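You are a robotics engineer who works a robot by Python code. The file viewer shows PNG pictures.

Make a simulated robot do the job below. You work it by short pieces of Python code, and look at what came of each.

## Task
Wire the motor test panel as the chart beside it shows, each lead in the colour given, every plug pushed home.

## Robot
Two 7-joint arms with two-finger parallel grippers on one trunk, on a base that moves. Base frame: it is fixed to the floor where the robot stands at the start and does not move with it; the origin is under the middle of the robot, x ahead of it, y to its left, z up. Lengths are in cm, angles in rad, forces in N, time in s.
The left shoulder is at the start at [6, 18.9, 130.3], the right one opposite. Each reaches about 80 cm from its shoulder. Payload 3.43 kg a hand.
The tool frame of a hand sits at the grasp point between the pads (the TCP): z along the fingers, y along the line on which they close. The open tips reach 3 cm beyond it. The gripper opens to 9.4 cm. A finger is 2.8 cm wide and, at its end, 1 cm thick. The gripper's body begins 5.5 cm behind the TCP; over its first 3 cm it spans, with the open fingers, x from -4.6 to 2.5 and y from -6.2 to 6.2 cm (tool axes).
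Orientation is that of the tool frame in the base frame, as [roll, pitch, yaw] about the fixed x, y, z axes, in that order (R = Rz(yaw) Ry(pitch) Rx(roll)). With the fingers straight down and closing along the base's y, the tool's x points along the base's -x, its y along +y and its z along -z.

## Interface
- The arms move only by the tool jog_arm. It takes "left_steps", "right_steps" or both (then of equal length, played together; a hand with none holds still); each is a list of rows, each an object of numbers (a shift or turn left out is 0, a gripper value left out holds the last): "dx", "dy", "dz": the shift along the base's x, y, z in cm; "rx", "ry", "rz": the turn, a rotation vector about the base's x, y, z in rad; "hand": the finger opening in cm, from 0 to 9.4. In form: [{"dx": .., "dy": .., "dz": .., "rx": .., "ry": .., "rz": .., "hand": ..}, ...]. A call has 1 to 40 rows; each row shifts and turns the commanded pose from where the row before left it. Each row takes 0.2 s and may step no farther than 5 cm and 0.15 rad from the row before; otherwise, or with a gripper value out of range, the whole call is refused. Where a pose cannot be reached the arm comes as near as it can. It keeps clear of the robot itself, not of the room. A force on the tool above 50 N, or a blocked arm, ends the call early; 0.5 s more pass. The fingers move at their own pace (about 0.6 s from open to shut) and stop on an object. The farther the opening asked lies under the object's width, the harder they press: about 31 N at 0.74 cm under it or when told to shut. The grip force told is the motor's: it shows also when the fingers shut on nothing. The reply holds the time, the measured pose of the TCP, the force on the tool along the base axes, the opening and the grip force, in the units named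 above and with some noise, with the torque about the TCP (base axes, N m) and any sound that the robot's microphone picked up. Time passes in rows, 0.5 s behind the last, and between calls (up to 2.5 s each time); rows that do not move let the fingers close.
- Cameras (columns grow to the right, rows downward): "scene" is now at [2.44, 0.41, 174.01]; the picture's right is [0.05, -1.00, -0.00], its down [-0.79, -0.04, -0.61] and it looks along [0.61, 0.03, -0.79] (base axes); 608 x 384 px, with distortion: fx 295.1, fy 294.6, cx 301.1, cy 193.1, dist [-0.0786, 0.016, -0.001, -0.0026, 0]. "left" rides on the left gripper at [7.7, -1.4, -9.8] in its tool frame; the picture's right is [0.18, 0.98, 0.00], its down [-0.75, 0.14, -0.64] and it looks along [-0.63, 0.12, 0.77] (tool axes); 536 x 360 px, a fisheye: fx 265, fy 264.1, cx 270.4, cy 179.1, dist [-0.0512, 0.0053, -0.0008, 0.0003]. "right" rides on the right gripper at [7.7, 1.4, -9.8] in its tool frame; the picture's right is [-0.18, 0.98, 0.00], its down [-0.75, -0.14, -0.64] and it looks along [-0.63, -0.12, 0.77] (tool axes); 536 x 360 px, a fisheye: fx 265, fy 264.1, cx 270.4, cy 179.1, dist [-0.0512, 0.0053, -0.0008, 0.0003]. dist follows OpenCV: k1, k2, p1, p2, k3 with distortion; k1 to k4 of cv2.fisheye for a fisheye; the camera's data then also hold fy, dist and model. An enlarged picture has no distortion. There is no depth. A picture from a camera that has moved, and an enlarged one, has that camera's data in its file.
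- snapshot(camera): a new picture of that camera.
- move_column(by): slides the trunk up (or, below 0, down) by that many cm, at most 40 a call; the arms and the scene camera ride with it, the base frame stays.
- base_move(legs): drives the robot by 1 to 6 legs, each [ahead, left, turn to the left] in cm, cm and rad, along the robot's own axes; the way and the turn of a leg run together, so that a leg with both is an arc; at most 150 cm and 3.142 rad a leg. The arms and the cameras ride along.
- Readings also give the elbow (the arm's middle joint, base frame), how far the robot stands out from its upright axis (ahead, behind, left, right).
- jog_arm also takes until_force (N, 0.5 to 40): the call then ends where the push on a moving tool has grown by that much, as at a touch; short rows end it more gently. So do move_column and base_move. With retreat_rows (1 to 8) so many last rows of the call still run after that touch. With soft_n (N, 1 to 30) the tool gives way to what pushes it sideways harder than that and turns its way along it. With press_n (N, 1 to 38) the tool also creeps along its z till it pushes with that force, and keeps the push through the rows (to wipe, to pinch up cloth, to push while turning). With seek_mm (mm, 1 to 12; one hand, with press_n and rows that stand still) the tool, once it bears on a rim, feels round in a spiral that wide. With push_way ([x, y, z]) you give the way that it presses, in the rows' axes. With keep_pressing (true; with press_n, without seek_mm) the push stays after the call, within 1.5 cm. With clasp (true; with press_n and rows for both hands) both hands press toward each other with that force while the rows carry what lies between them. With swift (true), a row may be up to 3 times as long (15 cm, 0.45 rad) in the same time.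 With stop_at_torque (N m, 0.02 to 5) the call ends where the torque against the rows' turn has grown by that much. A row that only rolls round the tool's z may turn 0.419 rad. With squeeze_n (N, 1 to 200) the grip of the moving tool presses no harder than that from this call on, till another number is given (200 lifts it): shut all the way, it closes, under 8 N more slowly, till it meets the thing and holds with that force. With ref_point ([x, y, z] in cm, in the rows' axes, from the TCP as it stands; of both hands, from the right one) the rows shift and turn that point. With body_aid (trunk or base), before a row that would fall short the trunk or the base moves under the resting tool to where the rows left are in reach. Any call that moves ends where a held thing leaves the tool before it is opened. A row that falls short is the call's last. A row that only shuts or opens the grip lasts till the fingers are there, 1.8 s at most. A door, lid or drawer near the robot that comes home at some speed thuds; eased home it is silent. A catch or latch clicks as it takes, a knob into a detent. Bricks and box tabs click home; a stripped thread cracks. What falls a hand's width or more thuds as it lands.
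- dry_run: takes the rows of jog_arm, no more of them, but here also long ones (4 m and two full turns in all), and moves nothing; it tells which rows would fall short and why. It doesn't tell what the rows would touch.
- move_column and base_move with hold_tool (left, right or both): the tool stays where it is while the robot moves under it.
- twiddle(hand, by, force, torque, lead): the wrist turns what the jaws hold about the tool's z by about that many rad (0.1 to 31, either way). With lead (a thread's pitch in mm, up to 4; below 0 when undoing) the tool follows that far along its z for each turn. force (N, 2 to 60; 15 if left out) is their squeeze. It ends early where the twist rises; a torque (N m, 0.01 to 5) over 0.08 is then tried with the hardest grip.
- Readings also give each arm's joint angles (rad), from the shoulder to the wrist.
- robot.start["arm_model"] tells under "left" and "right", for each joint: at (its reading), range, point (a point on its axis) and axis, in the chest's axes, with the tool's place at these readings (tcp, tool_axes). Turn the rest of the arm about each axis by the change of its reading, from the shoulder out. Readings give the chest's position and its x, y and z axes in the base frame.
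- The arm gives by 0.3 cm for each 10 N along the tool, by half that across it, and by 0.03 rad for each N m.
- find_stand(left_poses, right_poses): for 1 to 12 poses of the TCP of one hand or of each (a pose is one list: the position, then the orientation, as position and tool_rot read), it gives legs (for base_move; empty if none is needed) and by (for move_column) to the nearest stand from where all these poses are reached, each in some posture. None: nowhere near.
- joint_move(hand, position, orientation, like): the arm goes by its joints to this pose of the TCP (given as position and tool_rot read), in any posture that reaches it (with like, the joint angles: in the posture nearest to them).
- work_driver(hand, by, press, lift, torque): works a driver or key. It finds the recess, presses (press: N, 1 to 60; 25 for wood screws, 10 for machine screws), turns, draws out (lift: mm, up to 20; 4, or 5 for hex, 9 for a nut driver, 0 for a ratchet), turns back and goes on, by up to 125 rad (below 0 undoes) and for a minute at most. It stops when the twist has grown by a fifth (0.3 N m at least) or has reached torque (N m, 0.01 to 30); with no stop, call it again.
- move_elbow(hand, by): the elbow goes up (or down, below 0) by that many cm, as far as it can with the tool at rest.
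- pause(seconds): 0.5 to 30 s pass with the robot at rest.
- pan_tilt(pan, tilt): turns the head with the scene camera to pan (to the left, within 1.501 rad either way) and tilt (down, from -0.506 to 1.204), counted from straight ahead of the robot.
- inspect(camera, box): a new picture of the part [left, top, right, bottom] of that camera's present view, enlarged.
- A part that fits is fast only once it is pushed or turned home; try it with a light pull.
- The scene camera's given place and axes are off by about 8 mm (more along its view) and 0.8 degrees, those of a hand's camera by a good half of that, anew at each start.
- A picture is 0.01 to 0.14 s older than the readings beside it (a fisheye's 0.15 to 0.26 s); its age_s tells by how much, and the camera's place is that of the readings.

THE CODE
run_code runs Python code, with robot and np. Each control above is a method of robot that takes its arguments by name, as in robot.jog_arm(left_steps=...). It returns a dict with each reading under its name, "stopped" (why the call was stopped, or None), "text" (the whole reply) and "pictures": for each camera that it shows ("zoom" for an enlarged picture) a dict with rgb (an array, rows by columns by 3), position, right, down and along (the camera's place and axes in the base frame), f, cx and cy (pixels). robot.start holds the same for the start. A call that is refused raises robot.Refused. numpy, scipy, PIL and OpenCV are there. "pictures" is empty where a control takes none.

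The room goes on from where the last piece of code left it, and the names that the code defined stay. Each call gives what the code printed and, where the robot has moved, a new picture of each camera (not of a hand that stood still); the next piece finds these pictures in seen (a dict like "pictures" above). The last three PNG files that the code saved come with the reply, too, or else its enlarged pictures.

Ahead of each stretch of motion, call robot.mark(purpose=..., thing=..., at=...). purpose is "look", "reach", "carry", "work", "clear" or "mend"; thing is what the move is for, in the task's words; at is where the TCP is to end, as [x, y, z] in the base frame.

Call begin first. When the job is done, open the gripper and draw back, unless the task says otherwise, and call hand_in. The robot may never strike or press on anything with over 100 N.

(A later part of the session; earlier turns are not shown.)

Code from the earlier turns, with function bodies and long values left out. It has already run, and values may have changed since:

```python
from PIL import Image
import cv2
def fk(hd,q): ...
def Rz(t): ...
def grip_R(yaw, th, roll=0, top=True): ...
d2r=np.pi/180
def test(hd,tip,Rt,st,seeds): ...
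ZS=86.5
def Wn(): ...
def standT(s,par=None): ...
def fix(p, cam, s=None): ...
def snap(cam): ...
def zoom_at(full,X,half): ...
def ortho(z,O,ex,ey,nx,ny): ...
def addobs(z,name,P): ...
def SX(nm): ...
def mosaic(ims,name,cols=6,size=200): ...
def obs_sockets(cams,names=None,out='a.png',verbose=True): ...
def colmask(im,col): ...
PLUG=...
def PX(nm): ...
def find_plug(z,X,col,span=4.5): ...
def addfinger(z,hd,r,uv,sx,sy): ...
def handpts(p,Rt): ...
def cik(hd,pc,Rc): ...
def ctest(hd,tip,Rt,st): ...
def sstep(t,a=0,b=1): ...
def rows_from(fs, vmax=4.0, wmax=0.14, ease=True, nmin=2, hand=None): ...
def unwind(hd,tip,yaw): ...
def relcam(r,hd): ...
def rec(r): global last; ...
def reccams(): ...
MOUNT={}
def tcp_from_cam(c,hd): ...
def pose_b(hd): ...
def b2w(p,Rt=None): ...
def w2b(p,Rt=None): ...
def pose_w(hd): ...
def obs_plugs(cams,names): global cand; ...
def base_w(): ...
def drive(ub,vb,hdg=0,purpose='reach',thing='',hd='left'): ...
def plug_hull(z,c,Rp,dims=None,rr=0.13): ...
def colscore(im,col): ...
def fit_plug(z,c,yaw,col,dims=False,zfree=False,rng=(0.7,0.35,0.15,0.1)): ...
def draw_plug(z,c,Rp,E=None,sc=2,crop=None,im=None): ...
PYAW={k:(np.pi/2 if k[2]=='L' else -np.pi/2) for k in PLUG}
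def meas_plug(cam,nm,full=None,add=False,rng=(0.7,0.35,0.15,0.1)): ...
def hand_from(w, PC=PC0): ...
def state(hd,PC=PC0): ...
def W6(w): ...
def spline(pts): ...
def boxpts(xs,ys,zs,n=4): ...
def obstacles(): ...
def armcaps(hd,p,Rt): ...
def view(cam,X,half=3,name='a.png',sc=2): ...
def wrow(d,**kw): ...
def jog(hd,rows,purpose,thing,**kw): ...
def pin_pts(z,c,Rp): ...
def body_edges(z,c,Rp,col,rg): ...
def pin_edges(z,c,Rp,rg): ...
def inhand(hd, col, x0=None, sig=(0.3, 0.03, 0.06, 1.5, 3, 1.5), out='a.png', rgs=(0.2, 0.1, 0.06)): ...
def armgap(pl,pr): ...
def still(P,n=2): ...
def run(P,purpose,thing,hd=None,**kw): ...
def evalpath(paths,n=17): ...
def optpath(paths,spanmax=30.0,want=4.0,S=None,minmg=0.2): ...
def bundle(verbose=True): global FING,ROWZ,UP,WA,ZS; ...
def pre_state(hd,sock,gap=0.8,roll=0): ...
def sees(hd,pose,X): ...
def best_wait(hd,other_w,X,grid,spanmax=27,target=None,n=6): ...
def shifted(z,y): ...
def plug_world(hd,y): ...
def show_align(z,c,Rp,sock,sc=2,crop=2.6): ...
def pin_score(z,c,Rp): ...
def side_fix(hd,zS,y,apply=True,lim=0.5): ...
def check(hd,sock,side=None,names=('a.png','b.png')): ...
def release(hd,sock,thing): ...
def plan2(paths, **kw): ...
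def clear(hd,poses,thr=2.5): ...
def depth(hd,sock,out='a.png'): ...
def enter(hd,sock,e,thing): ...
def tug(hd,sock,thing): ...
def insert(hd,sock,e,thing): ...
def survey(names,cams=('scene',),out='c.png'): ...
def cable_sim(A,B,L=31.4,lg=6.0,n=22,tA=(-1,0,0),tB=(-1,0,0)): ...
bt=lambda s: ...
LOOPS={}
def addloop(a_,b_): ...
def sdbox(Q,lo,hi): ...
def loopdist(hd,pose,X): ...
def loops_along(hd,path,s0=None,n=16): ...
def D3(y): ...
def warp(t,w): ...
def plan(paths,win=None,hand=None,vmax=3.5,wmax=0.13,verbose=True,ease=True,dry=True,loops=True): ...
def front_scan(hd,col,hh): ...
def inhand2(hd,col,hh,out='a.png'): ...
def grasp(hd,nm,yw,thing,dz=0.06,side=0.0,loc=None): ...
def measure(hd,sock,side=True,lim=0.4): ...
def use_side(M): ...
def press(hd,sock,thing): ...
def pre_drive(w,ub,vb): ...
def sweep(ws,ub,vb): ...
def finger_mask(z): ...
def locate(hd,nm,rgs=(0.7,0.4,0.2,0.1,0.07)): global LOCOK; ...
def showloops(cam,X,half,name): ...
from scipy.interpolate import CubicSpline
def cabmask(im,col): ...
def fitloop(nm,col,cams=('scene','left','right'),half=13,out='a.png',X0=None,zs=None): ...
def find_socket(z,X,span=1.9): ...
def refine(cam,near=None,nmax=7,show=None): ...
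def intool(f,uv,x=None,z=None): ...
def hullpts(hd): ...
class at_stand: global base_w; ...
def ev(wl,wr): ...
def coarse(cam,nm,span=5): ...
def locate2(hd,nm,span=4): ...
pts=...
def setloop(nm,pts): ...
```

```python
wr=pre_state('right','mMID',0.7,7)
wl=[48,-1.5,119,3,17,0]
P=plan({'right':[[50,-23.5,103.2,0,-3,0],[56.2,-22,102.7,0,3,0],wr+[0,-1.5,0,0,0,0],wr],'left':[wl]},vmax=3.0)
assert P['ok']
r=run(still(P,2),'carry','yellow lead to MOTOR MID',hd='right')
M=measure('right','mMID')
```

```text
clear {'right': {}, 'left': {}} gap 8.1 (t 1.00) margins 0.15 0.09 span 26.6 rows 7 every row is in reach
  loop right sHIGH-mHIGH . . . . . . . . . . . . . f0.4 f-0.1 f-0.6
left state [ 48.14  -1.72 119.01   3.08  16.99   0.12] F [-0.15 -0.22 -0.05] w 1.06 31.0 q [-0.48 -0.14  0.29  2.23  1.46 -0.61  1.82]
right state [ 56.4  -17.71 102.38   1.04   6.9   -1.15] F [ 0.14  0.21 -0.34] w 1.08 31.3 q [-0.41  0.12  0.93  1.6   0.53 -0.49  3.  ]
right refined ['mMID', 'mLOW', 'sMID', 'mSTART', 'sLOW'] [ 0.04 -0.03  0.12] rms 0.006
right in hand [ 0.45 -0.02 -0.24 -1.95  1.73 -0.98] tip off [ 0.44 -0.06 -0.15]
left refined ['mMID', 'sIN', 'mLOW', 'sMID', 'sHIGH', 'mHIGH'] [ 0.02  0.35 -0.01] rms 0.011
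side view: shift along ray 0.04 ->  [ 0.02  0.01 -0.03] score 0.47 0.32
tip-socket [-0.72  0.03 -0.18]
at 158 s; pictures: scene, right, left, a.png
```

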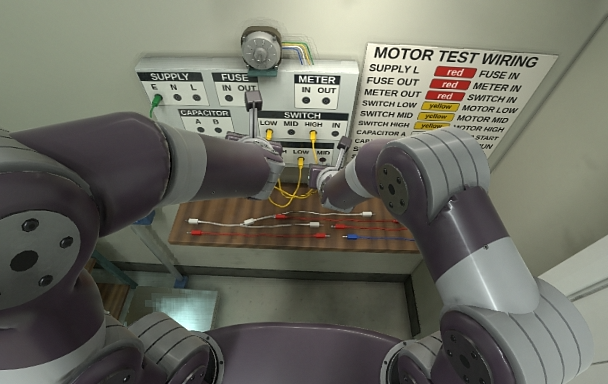

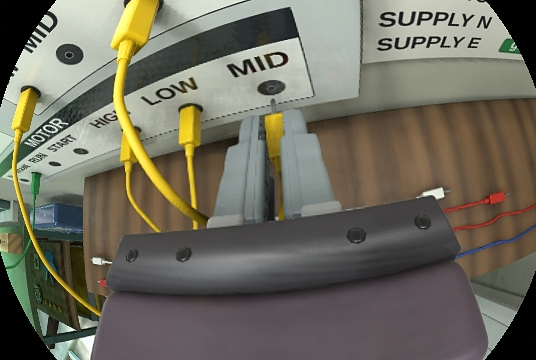

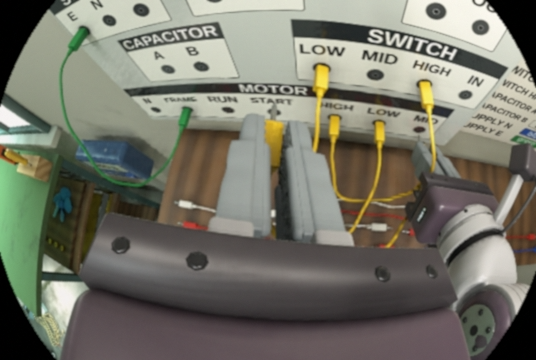

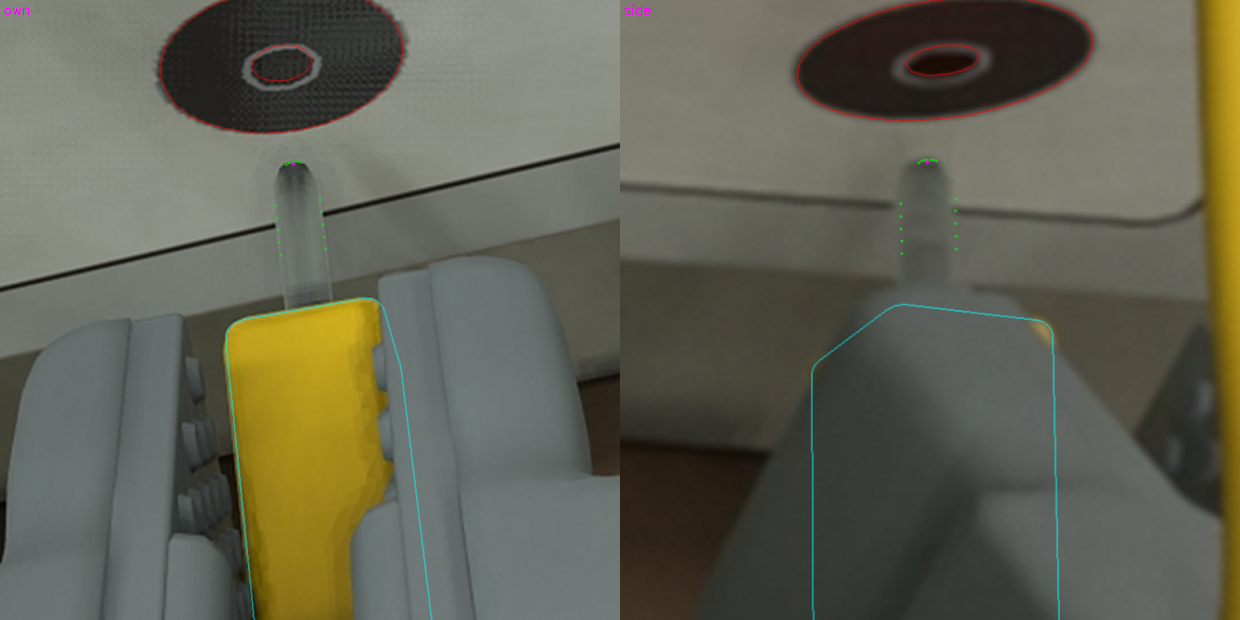

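```python
ok=insert('right','mMID',M['e']-[0,0,0.02],'yellow plug in MOTOR MID')
```

```text
right state [ 57.89 -17.68 102.68   0.98   6.85  -1.57] F [-3.   -1.74 -0.7 ] w 1.08 31.2 q [-0.39  0.16  0.9   1.56  0.54 -0.46  2.97]
right refined ['mMID', 'mLOW', 'sMID', 'sHIGH', 'mHIGH'] [-0.04 -0.08  0.05] rms 0.006
tip-socket [ 0.71 -0.01  0.04]
right state [ 58.4  -17.72 102.77   0.8    6.75  -2.  ] F [-6.51 -2.48  0.8 ] w 1.08 30.8 q [-0.38  0.19  0.87  1.54  0.56 -0.43  2.94]
STOPPED stopped in row 9 (right hand): the force on the tool changed by as much as was asked; the commanded pose now lies on the row's line, as far along as the tool got
['heard: snap', "stopped in row 9 (right hand): the force on the tool changed by as much as was asked; the commanded pose now lies on the row's line, as far along as the tool got"]
right state [ 58.44 -17.72 102.7    0.63   6.93  -1.56] F [ 3.84 -3.75 -3.76] w 1.08 31.9 q [-0.39  0.18  0.89  1.54  0.56 -0.45  2.96]
right refined ['mLOW', 'sMID', 'sHIGH', 'mSTART', 'sLOW'] [ 0.07 -0.05  0.05] rms 0.004
tip-socket [ 1.35 -0.02  0.05]
HOME
at 163 s; pictures: scene, right, a.png
```

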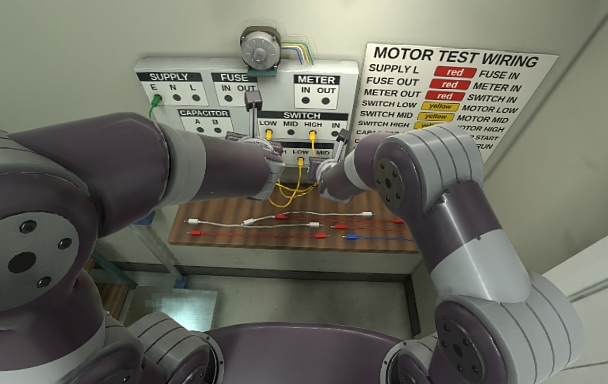

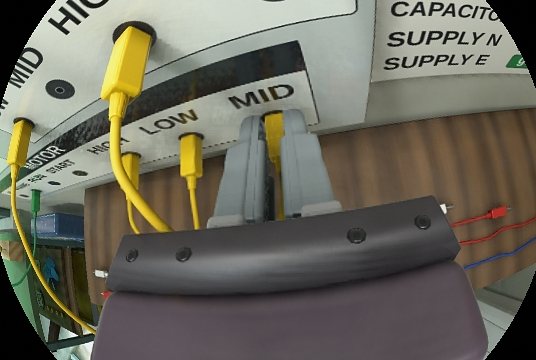

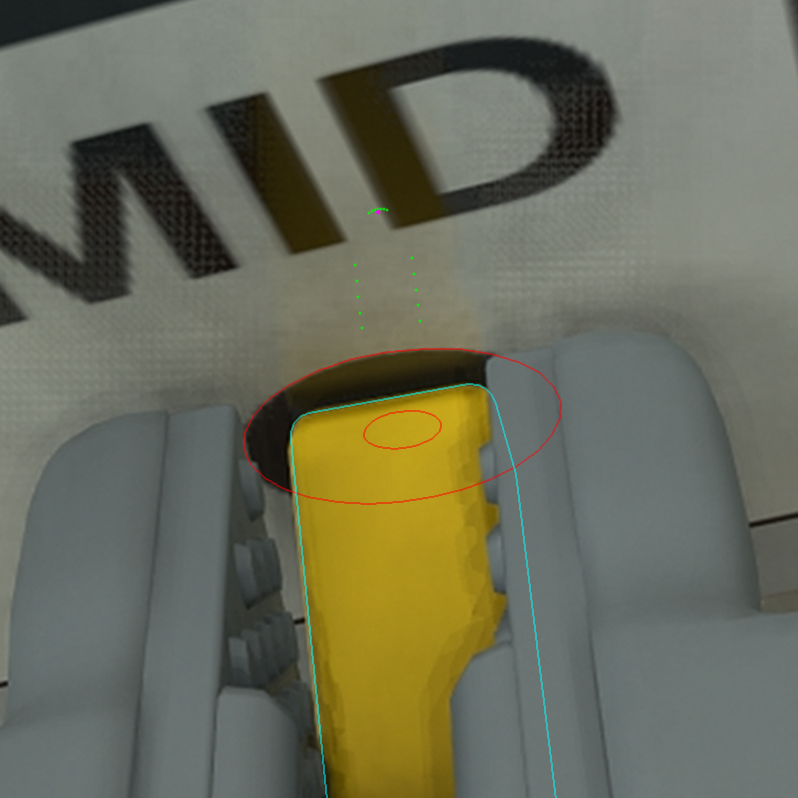

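```python
s=state('right')
for roll in (0,10,17):
    wl=pre_state('left','sMID',0.7,roll); print(roll,wl.round(2),round(armcaps('left',*hand_from(wl))[1],2))
wl=pre_state('left','sMID',0.7,10)
o=best_wait('right',wl,SX('sMID')-[1,0,0],([48,51],[-26,-29],[108,111,114],[0,15,30],[-15,0,10]),spanmax=None,target=W6([51,-29,106,0,0,0]))
```

```text
0 [ 56.72  -9.18 112.08   0.62   0.    -0.73] 0.52
10 [ 56.72  -9.18 112.09   0.74  10.    -0.61] 0.58
17 [ 56.72  -9.18 112.09   0.81  17.    -0.52] 0.62
9.7 (51, -29, 111, 0, -15) 5.5 0.33 True [37. 79.]
9.2 (51, -29, 114, 0, -15) 5.6 0.31 True [53. 96.]
9.1 (51, -26, 111, 15, -15) 6.0 0.29 True [98. 29.]
8.8 (51, -26, 114, 15, -15) 5.4 0.29 True [108.  50.]
8.7 (51, -26, 114, 0, 0) 5.1 0.24 True [101. 110.]
8.4 (48, -29, 111, 15, -15) 9.2 0.19 True [92. 12.]
at 163 s; pictures: none, as the robot has not moved
```

```python
JUST={'right':'mMID'}
s=state('right')
wl=pre_state('left','sMID',0.7,5)
pr=[s+[-2.6,-0.2,1.8,0,0,0],s+[-4.6,-2.2,4.2,0,-5,0],[52,-25,109,0,-5,0],[51,-28.5,112,3,-10,0]]
pl=[[51,-6,117.5,2,10,0],[54.6,-9.1,113.5,1,5,0],wl]
P=plan({'right':pr,'left':pl},win={'right':(0,0.8),'left':(0.25,1)},vmax=3.2)
print(sees('right',hand_from(W6(pr[-1])),SX('sMID')-[1,0,0]))
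```

```text
clear {'right': {'fing/panel': 0.9}, 'left': {'fing/sHIGH': 2.5}} gap 6.8 (t 0.50) margins 0.22 0.23 span 25.1 rows 8 every row is in reach
  loop right sHIGH-mHIGH f-0.4 f-0.4 f-0.2 f0.3 . . . . . . . . . . . .
(True, array([60.87, 82.82]))
at 163 s; pictures: scene
```

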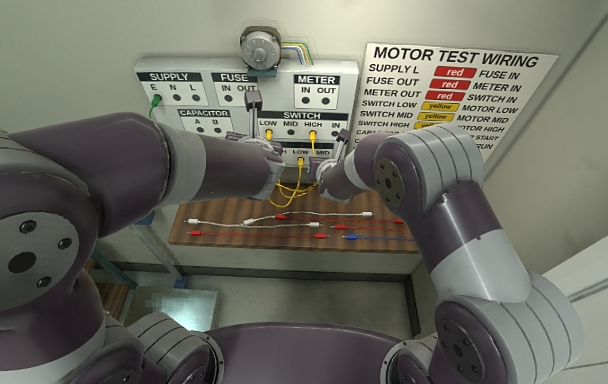

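```python
release('right','mMID','yellow plug in MOTOR MID')
P=plan({'right':pr,'left':pl},win={'right':(0,0.8),'left':(0.25,1)},vmax=3.2,verbose=False)
r=run(still(P,2),'carry','yellow lead to SWITCH MID',hd='left'); JUST={}
M=measure('left','sMID')
```

```text
right state [ 58.54 -17.85 102.77   0.3    6.85  -1.51] F [-0.59 -0.26 -0.18] w 2.21 0.1 q [-0.39  0.19  0.88  1.54  0.57 -0.45  2.94]
left state [ 56.33  -9.01 111.94   0.66   5.07  -0.61] F [ 0.42 -0.15 -0.04] w 1.06 30.9 q [-0.47  0.13  0.52  1.82  1.16 -0.48  2.25]
right state [ 50.89 -28.37 112.13   3.53  -9.75  -0.01] F [ 0.13  0.   -0.23] w 2.21 0.0 q [-0.23 -0.18  0.66  2.09  0.56 -0.44  2.58]
left refined ['sMID', 'sLOW', 'sHIGH', 'tOUT', 'cB'] [ 0.32  0.11 -0.03] rms 0.007
left in hand [ 0.19 -0.01  0.    0.13  1.16  0.09] tip off [ 0.19 -0.01  0.06]
right refined ['sMID', 'sLOW', 'sHIGH', 'sIN', 'mLOW', 'mHIGH'] [ 0.04 -0.06  0.09] rms 0.009
side view: shift along ray -0.08 ->  [-0.04  0.    0.07] score 0.64 0.26
tip-socket [-0.76  0.32 -0.16]
at 166 s; pictures: scene, right, left, a.png
```

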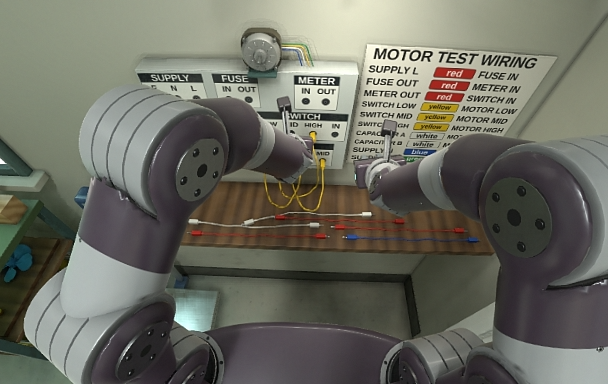

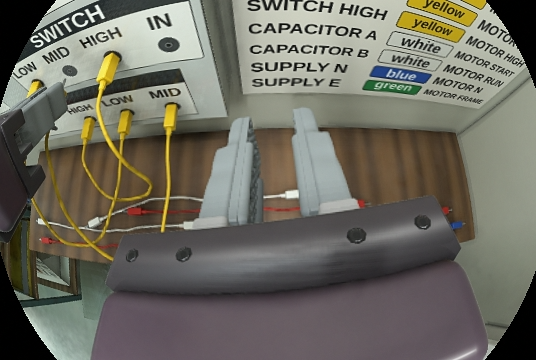

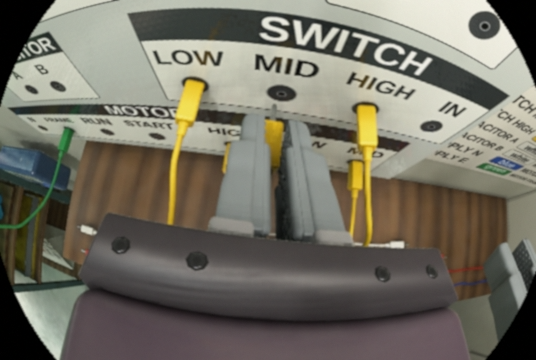

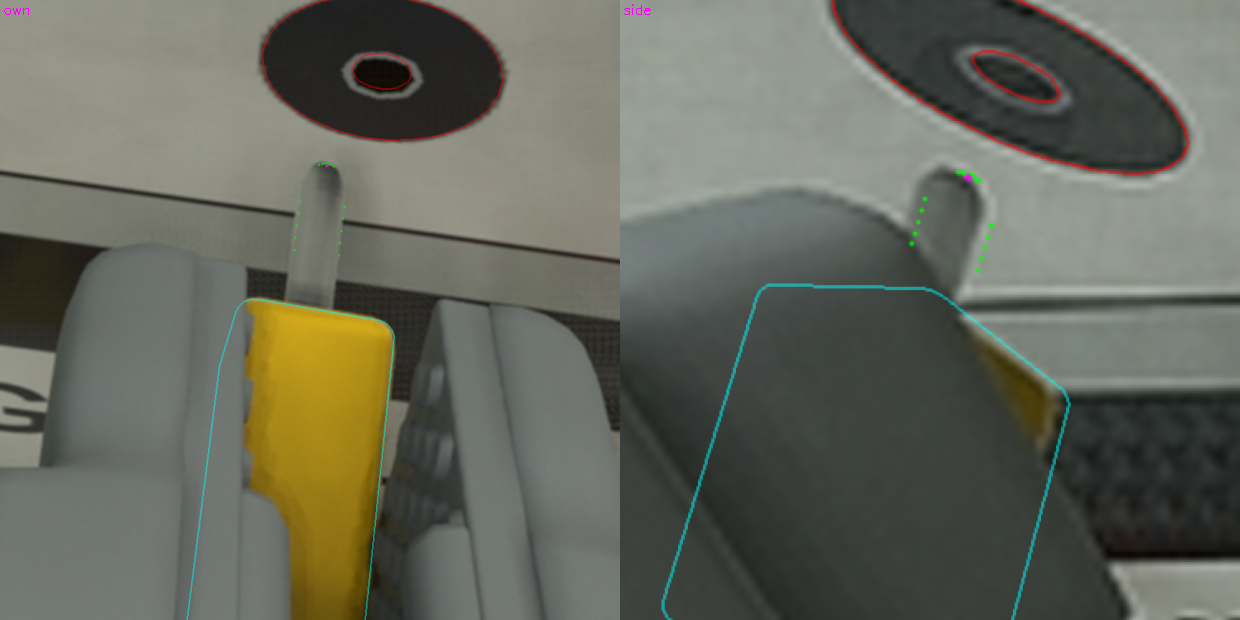

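```python
ok=insert('left','sMID',M['e']+[-0.02,0,0.04]-[0,0,0.02],'yellow plug in SWITCH MID')
```

```text
left state [ 58.01  -9.49 112.06   1.02   5.09  -0.64] F [-2.5   2.94  0.9 ] w 1.06 31.4 q [-0.46  0.19  0.48  1.77  1.21 -0.47  2.2 ]
left refined ['sMID', 'sLOW', 'sHIGH', 'sIN', 'tOUT'] [-0.08  0.2   0.01] rms 0.003
tip-socket [ 0.51 -0.03  0.  ]
left state [ 58.76  -9.43 112.1    0.86   5.37  -1.12] F [-6.23  2.17  1.3 ] w 1.06 30.9 q [-0.45  0.22  0.46  1.75  1.23 -0.45  2.16]
STOPPED stopped in row 9 (left hand): the force on the tool changed by as much as was asked; the commanded pose now lies on the row's line, as far along as the tool got
['heard: snap', "stopped in row 9 (left hand): the force on the tool changed by as much as was asked; the commanded pose now lies on the row's line, as far along as the tool got"]
left state [ 58.75  -9.49 112.07   0.99   5.37  -0.86] F [1.32 3.11 0.15] w 1.06 30.5 q [-0.45  0.21  0.46  1.76  1.23 -0.46  2.16]
left refined ['sLOW', 'sHIGH', 'tIN', 'sIN', 'tOUT'] [0.06 0.23 0.01] rms 0.007
tip-socket [ 1.4  -0.01 -0.  ]
HOME
at 172 s; pictures: scene, left, a.png
```

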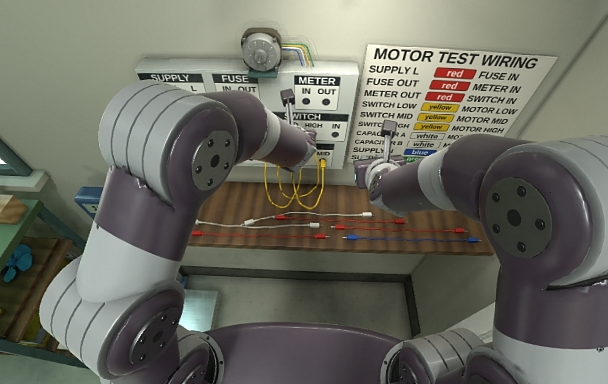

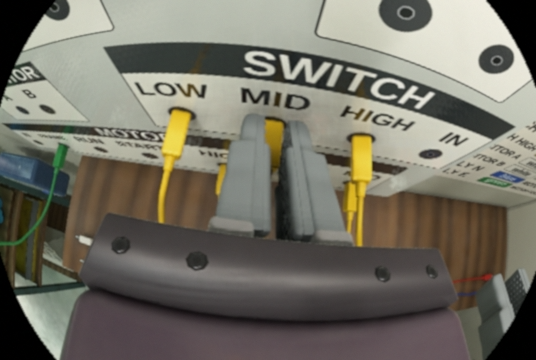

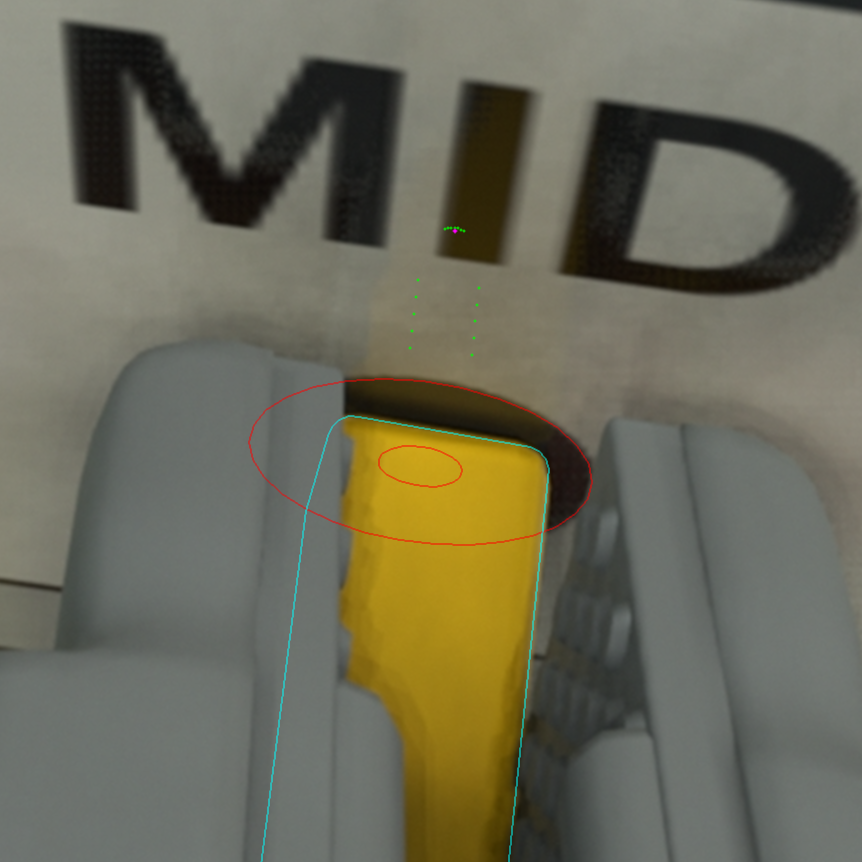

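```python
addloop('sMID','mMID')
view('scene',np.array([50,0,86.5]),12,'a.png')
view('scene',np.array([50,-26,86.5]),12,'b.png')
print(PLUG['w2L'],PYAW['w2L']/d2r)
```

```text
(np.float64(52.7278782064574), np.float64(3.840887406740063)) 91.21388483798385
at 172 s; pictures: a.png, b.png
```

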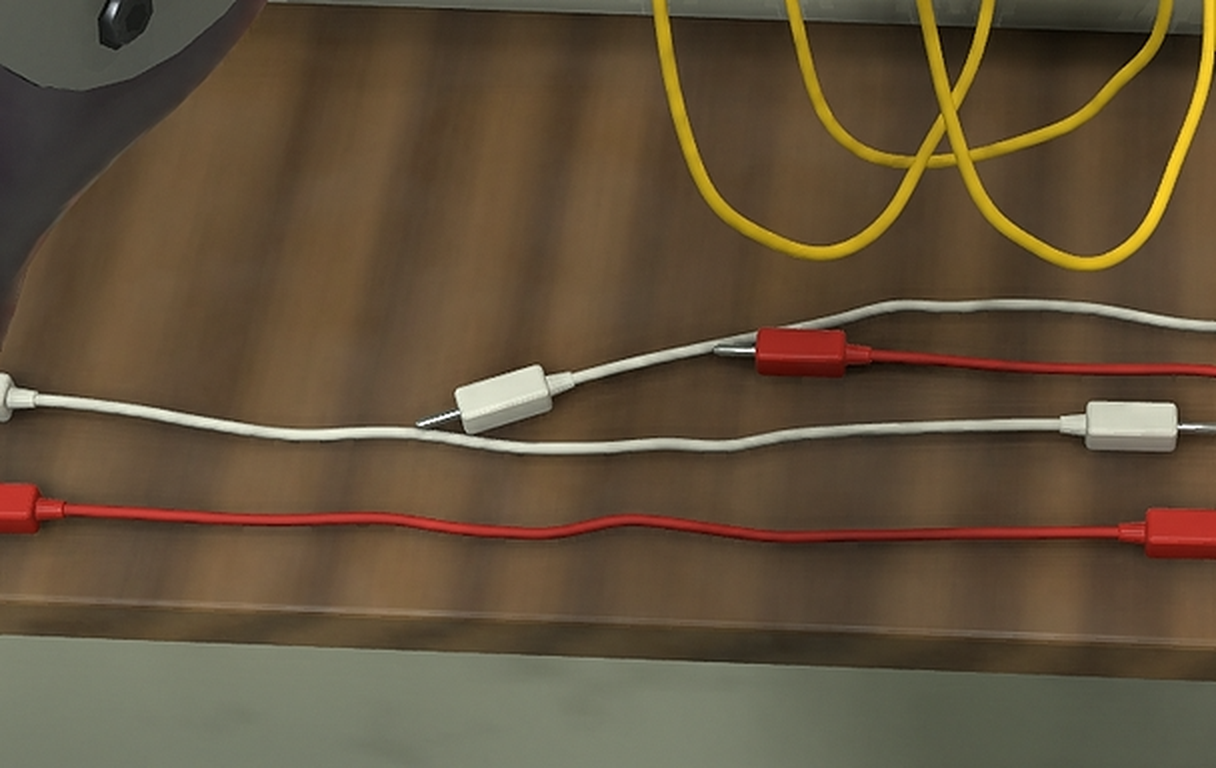

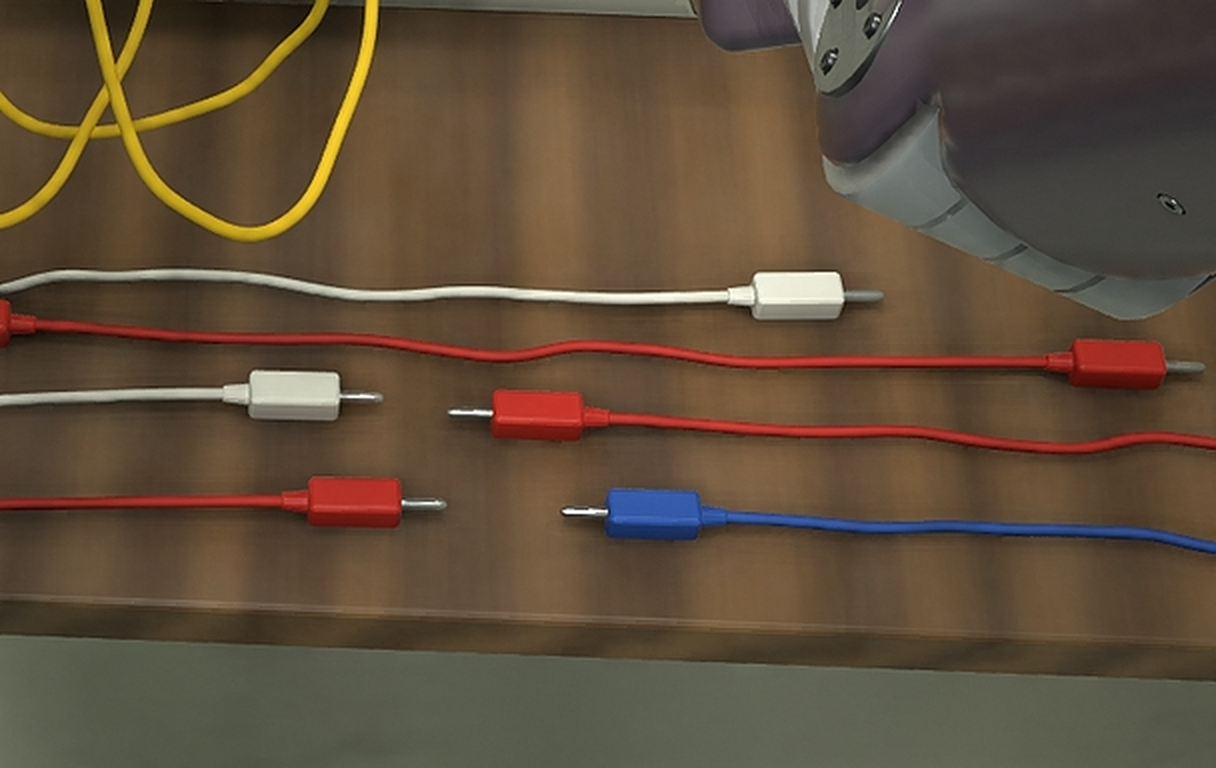

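```python
PLUG['w2L']=(50.3,3.0); PYAW['w2L']=110*d2r
survey(['w2L','w2R','w1R','r3L','r1R','r2L','b1L','r3R'])
z=view('scene',np.array([50,0,86.5]),7,None); s_=0.015
O=np.array([55,8,ZS+0.18]); im=ortho(z,O,[0,-s_,0],[-s_,0,0],1100,650).copy()
def dr_(nm,im):
    c=PX(nm); R_=Rz(PYAW[nm]); pts=np.array([[1.365,.57,0],[1.365,-.57,0],[-1.365,-.57,0],[-1.365,.57,0]])@R_.T+c
    cv2.polylines(im,[np.c_[(O[1]-pts[:,1])/s_,(O[0]-pts[:,0])/s_].astype(np.int32)],True,(0,255,255),1)
    t=c+R_[:,0]*2.78; cv2.circle(im,(int((O[1]-t[1])/s_),int((O[0]-t[0])/s_)),13,(0,255,255),1)
dr_('w2L',im);dr_('r3L',im)
for k in range(11): cv2.line(im,(0,int(k/s_)),(15,int(k/s_)),(255,255,0),1); cv2.putText(im,str(55-k),(18,int(k/s_)+5),0,0.5,(255,255,0))
for k in range(17): cv2.line(im,(int(k/s_),0),(int(k/s_),15),(255,255,0),1); cv2.putText(im,str(8-k),(int(k/s_)-5,30),0,0.5,(255,255,0))
Image.fromarray(im).save('a.png')
fitloop('sMID-mMID','y',cams=('scene','right'),out='b.png')
```

```text
scene w2L [50.97  4.18] [0.67 1.18] 107.8 0.05 BAD
scene w2R [ 53.37 -32.34] [-0.17 -0.01] -87.1 0.004 
scene w1R [ 49.   -16.32] [-0.06 -0.05] -89.4 0.013 BAD
scene r3L [51.23 -5.87] [0.07 0.17] 90.3 0.01 
scene r1R [ 45.31 -18.17] [-0.06 -0.04] -88.7 0.01 
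scene r2L [ 48.6  -23.85] [-0.01  0.21] 90.1 0.009 
scene b1L [ 45.29 -27.21] [ 0.   -0.06] 90.4 0.011 
scene r3R [ 51.22 -42.16] [-0.08 -0.07] -89.8 0.005 
sMID-mMID [[56.7, -9.2, 112.1], [54.4, -8.3, 110.3], [52.8, -6.9, 107.9], [50.6, -6.5, 105.7], [48.2, -7.6, 103.7], [47.5, -10.2, 102.2], [47.9, -13.4, 101.6], [48.3, -16.4, 100.8], [50.9, -17.6, 101.8], [54.0, -17.9, 102.2]]
at 172 s; pictures: c.png, a.png, b.png
```

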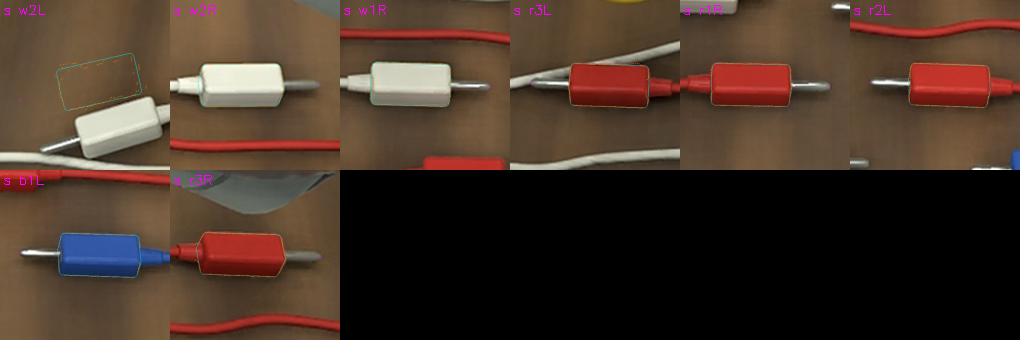

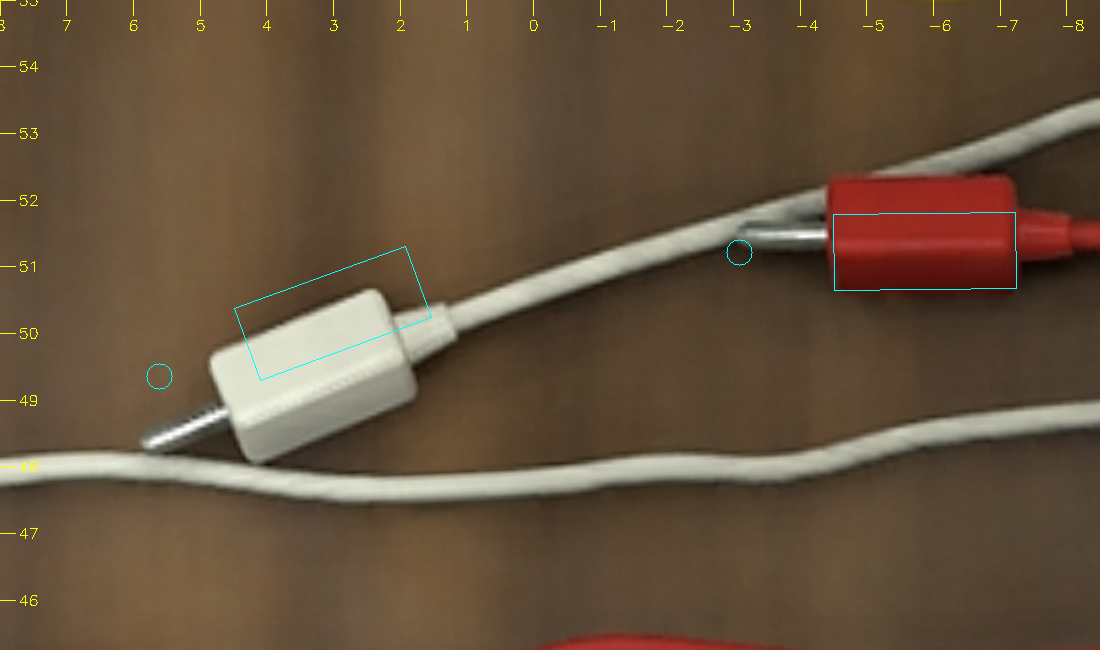

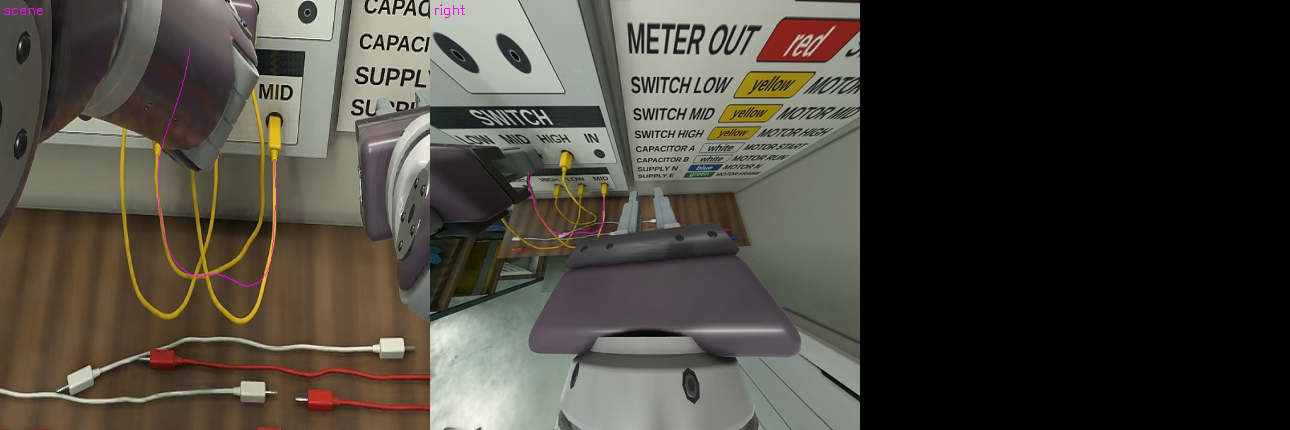

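```python
PLUG['w2L']=(49.1,3.3); PYAW['w2L']=111*d2r
survey(['w2L'])
setloop('sMID-mMID',np.array([[56.7,-9.22,112.1],[53.8,-9.1,111],[51,-9,109.4],[48.4,-9.3,107.4],[46.3,-10,105.2],[45,-11.7,102.7],[45.9,-14,100.9],[48.4,-15.9,100.2],[51.3,-17.1,100.5],[54.1,-17.8,101.7],[56.7,-17.76,102.45]]))
fitloop('sMID-mMID','y',cams=('scene','right'),out='b.png')
def probe(hd,w):
    ps=hand_from(W6(w)); o={}
    for nm,X in LOOPS.items():
        d=loopdist(hd,ps,X); o.update({nm[:4]+k:round(v,1) for k,v in d.items() if v<1.0})
    print(hd,np.round(w,1),'mg',round(armcaps(hd,*ps)[1],2),clear(hd,[ps]),o)
for yw in (70,80,85,90,95,100,110): probe('left',[*PX('w2L'),yw])
for yw in (-60,-70,-80,-90): probe('right',[*PX('w2R'),yw])
```

```text
scene w2L [49.1   3.24] [ 0.   -0.06] 112.4 0.002 
sMID-mMID [[56.7, -9.2, 112.1], [53.7, -9.4, 111.1], [51.0, -9.6, 109.4], [48.4, -10.0, 107.6], [46.2, -10.8, 105.5], [44.8, -12.3, 103.1], [45.3, -14.8, 101.4], [47.9, -16.5, 101.2], [50.9, -17.3, 101.8], [54.0, -17.9, 102.1]]
left [49.1  3.2 86.5 70. ] mg 0.44 {} {'sHIGb': np.float64(0.8), 'sLOWc': np.float64(0.9), 'sLOWw': np.float64(1.0), 'sMIDw': np.float64(-2.3)}
left [49.1  3.2 86.5 80. ] mg 0.48 {} {'sHIGb': np.float64(-0.0), 'sHIGw': np.float64(0.6), 'sLOWc': np.float64(0.7), 'sLOWw': np.float64(0.1), 'sMIDw': np.float64(-3.3)}
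left [49.1  3.2 86.5 85. ] mg 0.49 {} {'sHIGb': np.float64(0.1), 'sHIGw': np.float64(-1.0), 'sLOWc': np.float64(0.6), 'sLOWw': np.float64(-0.4), 'sMIDw': np.float64(-2.8)}
left [49.1  3.2 86.5 90. ] mg 0.48 {} {'sHIGb': np.float64(0.1), 'sHIGw': np.float64(-2.5), 'sLOWc': np.float64(0.8), 'sLOWw': np.float64(-0.9), 'sMIDw': np.float64(-2.3)}
left [49.1  3.2 86.5 95. ] mg 0.47 {'wrist/mMID': 2.4} {'sHIGb': np.float64(0.2), 'sHIGw': np.float64(-3.9), 'sLOWw': np.float64(-1.4), 'sMIDw': np.float64(-1.8)}
left [ 49.1   3.2  86.5 100. ] mg 0.47 {'wrist/mLOW': 1.1, 'wrist/mMID': 0.6} {'sHIGb': np.float64(0.2), 'sHIGw': np.float64(-4.0), 'sLOWw': np.float64(-1.9), 'sMIDw': np.float64(-1.2)}
left [ 49.1   3.2  86.5 110. ] mg 0.37 {'wrist/panel': 0.2, 'wrist/mLOW': -0.2, 'wrist/mMID': 0.2} {'sHIGb': np.float64(0.1), 'sHIGw': np.float64(-1.1), 'sLOWw': np.float64(-2.3), 'sMIDw': np.float64(0.0)}
right [ 53.4 -32.3  86.5 -60. ] mg 0.47 {} {'sMIDw': np.float64(-2.5)}
right [ 53.4 -32.3  86.5 -70. ] mg 0.55 {} {'sHIGw': np.float64(-0.7), 'sLOWw': np.float64(0.8), 'sMIDw': np.float64(-3.6)}
right [ 53.4 -32.3  86.5 -80. ] mg 0.56 {'wrist/mLOW': 2.1} {'sHIGw': np.float64(-3.7), 'sLOWw': np.float64(-1.0), 'sMIDw': np.float64(-2.1)}
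right [ 53.4 -32.3  86.5 -90. ] mg 0.55 {'wrist/panel': 2.2, 'wrist/mLOW': 0.3, 'wrist/mMID': 1.6} {'sHIGw': np.float64(-3.1), 'sLOWw': np.float64(-1.7), 'sMIDw': np.float64(-1.1)}
at 172 s; pictures: c.png, b.png
```

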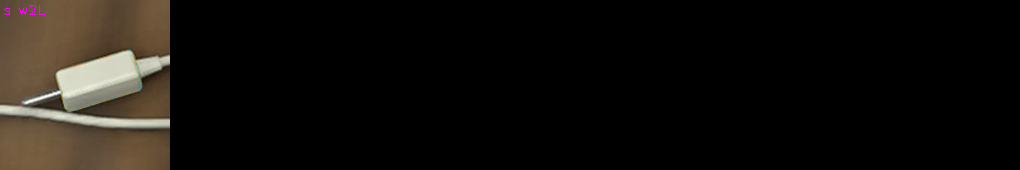

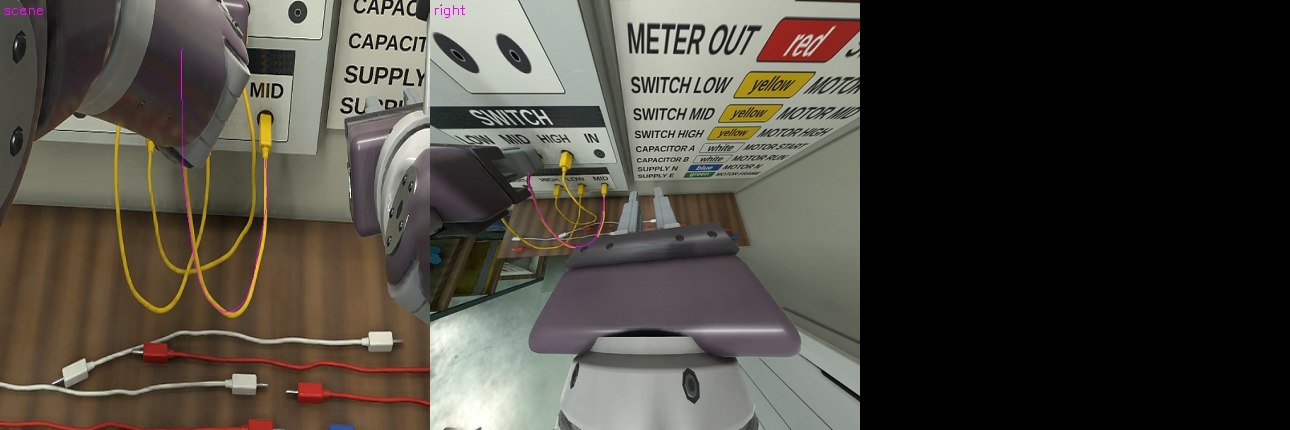

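```python
def parts(hd,w):
    p,Rt=hand_from(W6(w)); c=p+Rt@MOUNT[hd][0]; Rc=Rt@MOUNT[hd][1]
    cor=np.array([[a,b,d] for a in(-1.6,1.6) for b in(-1.6,1.6) for d in(-3,.3)])@Rc.T+c
    seg,mg=armcaps(hd,p,Rt)
    print(np.round(w,1),'tcp',p.round(1),'cam',c.round(1),'box',cor.min(0).round(1),cor.max(0).round(1),'wrist',seg[0].round(1),'elbow',seg[-1].round(1))
for w in ([49.1,3.2,86.5,92],[49,2.5,88.4,92],[49.1,3.2,86.5,85]): parts('left',w)
for w in ([53.4,-32.3,86.5,-70],): parts('right',w)
fitloop('sLOW-mLOW','y',cams=('scene','right'),out='b.png')
fitloop('sHIGH-mHIGH','y',cams=('scene','right'),out='a.png')
```

```text
[49.1  3.2 86.5 92. ] tcp [49.2  1.  88.9] cam [ 47.9  -2.7 100.8] box [45.7 -5.2 99.9] [ 49.7  -0.8 104.3] wrist [ 49.8 -15.8 100.7] elbow [ 31.7  -7.  119.1]
[49.   2.5 88.4 92. ] tcp [49.1  0.3 90.8] cam [ 47.8  -3.4 102.7] box [ 45.6  -5.9 101.8] [ 49.6  -1.5 106.2] wrist [ 49.7 -16.5 102.6] elbow [ 31.4  -7.2 120.6]
[49.1  3.2 86.5 85. ] tcp [48.9  1.  88.9] cam [ 47.2  -2.5 100.8] box [45.1 -4.8 99.9] [ 48.9  -0.8 104.3] wrist [ 47.5 -15.7 100.7] elbow [ 30.2  -6.9 119.9]
[ 53.4 -32.3  86.5 -70. ] tcp [ 52.6 -30.2  88.9] cam [ 50.1 -27.3 100.8] box [ 47.6 -29.3  99.9] [ 52.  -24.8 104.3] wrist [ 46.9 -14.4 100.8] elbow [ 30.  -22.1 120.7]
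sLOW-mLOW [[56.7, -3.7, 112.1], [53.7, -3.6, 111.1], [50.9, -3.5, 109.5], [48.3, -3.7, 107.6], [46.1, -4.3, 105.3], [44.9, -5.9, 102.9], [45.6, -8.3, 101.1], [48.1, -10.1, 100.6], [51.1, -11.2, 101.1], [54.0, -11.8, 102.0]]
sHIGH-mHIGH [[56.7, -14.7, 112.1], [53.9, -15.3, 111.0], [52.2, -16.1, 108.4], [51.8, -16.4, 105.3], [51.8, -16.1, 102.1], [52.0, -14.8, 99.2], [51.4, -12.2, 97.5], [50.9, -9.1, 97.4], [52.3, -6.8, 99.0], [54.3, -6.0, 101.4]]
at 172 s; pictures: b.png, a.png
```

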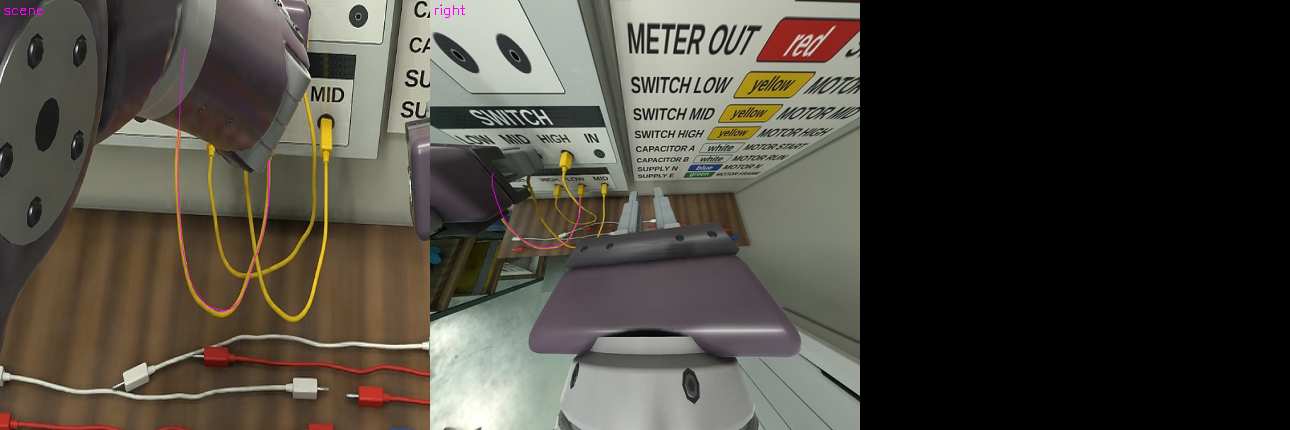

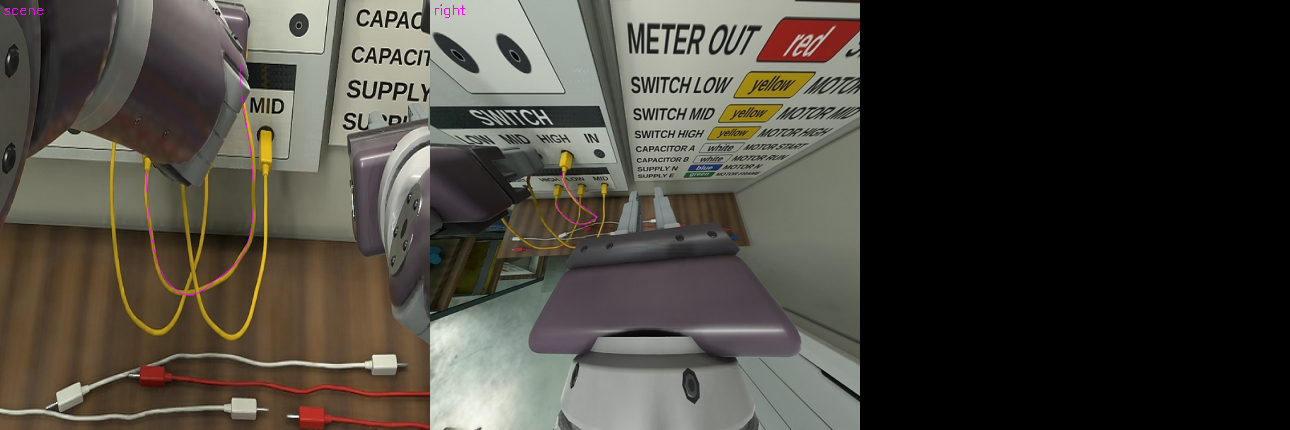

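```python
JUST={'left':'sMID'}
s=state('left'); c=PX('w2L'); hov=[c[0]-0.1,c[1]-0.5,c[2]+1.8,92]
pl=[s+[-2.6,0,1.8,0,0,0],s+[-7,1,5.5,0,3,0],[44,0,116,12,10,0],[41,8,106,40,5,0],[41.5,9,93,75,0,0],[46.5,7,88.8,90,0,0],[48.8,4.8,88.4,92,0,0],hov]
P=plan({'left':pl},hand={'left':(0.7,2.6)},vmax=4)
```

```text
clear {'left': {'fing/panel': 0.6, 'fing/sHIGH': 1.5, 'fing/sLOW': 2.3}} gap 7.4 (t 1.00) margins 0.20 0.32 span 40.4 rows 18 every row is in reach
  loop left sHIGH-mHIGH . . . . . . . . . . . . . b0.2 w-0.8 w-2.6
  loop left sLOW-mLOW . . . . . . . . . . . . w-1.6 w-2.5 w-2.3 w-0.9
  loop left sMID-mMID f0.5 . . . . . . . . . . w0.1 w-3.4 w-2.6 w-1.3 w-3.1
at 172 s; pictures: scene
```

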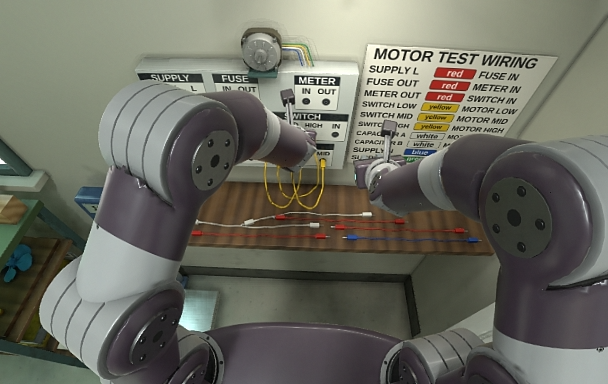

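```python
release('left','sMID','yellow plug in SWITCH MID')
hov=[c[0]-0.1,c[1]-0.5,c[2]+1.7,89]
pl=[s+[-2.6,0,1.8,0,0,0],s+[-7,1,5.5,0,3,0],[44,0,116,12,10,0],[41,8,106,40,5,0],[41.5,9,93,74,0,0],[46.5,7,88.7,87,0,0],[48.8,4.8,88.3,89,0,0],hov]
P=plan({'left':pl},hand={'left':(0.7,2.6)},vmax=4,verbose=False)
r=run(still(P,2),'reach','white lead, left plug',hd='left'); JUST={}
loc=locate('left','w2L')
view('scene',np.array([52,-9,103.]),14,'a.png')
view('right',np.array([53,-13,104.]),11,'c.png')
```

```text
left state [ 58.66  -9.68 112.16   0.75   4.99  -0.67] F [ 0.67  1.24 -0.32] w 2.2 0.0 q [-0.45  0.21  0.47  1.76  1.22 -0.46  2.18]
left state [48.98  2.87 87.99 88.91  0.2  -0.16] F [ 0.44 -0.52 -0.01] w 2.59 0.0 q [-0.47  1.03  0.5   1.09  2.25 -1.25  2.64]
w2L [49.25  3.03 86.52] moved [ 0.15 -0.21] 112.7 0.011 106
at 177 s; pictures: scene, left, b.png, a.png, c.png
```

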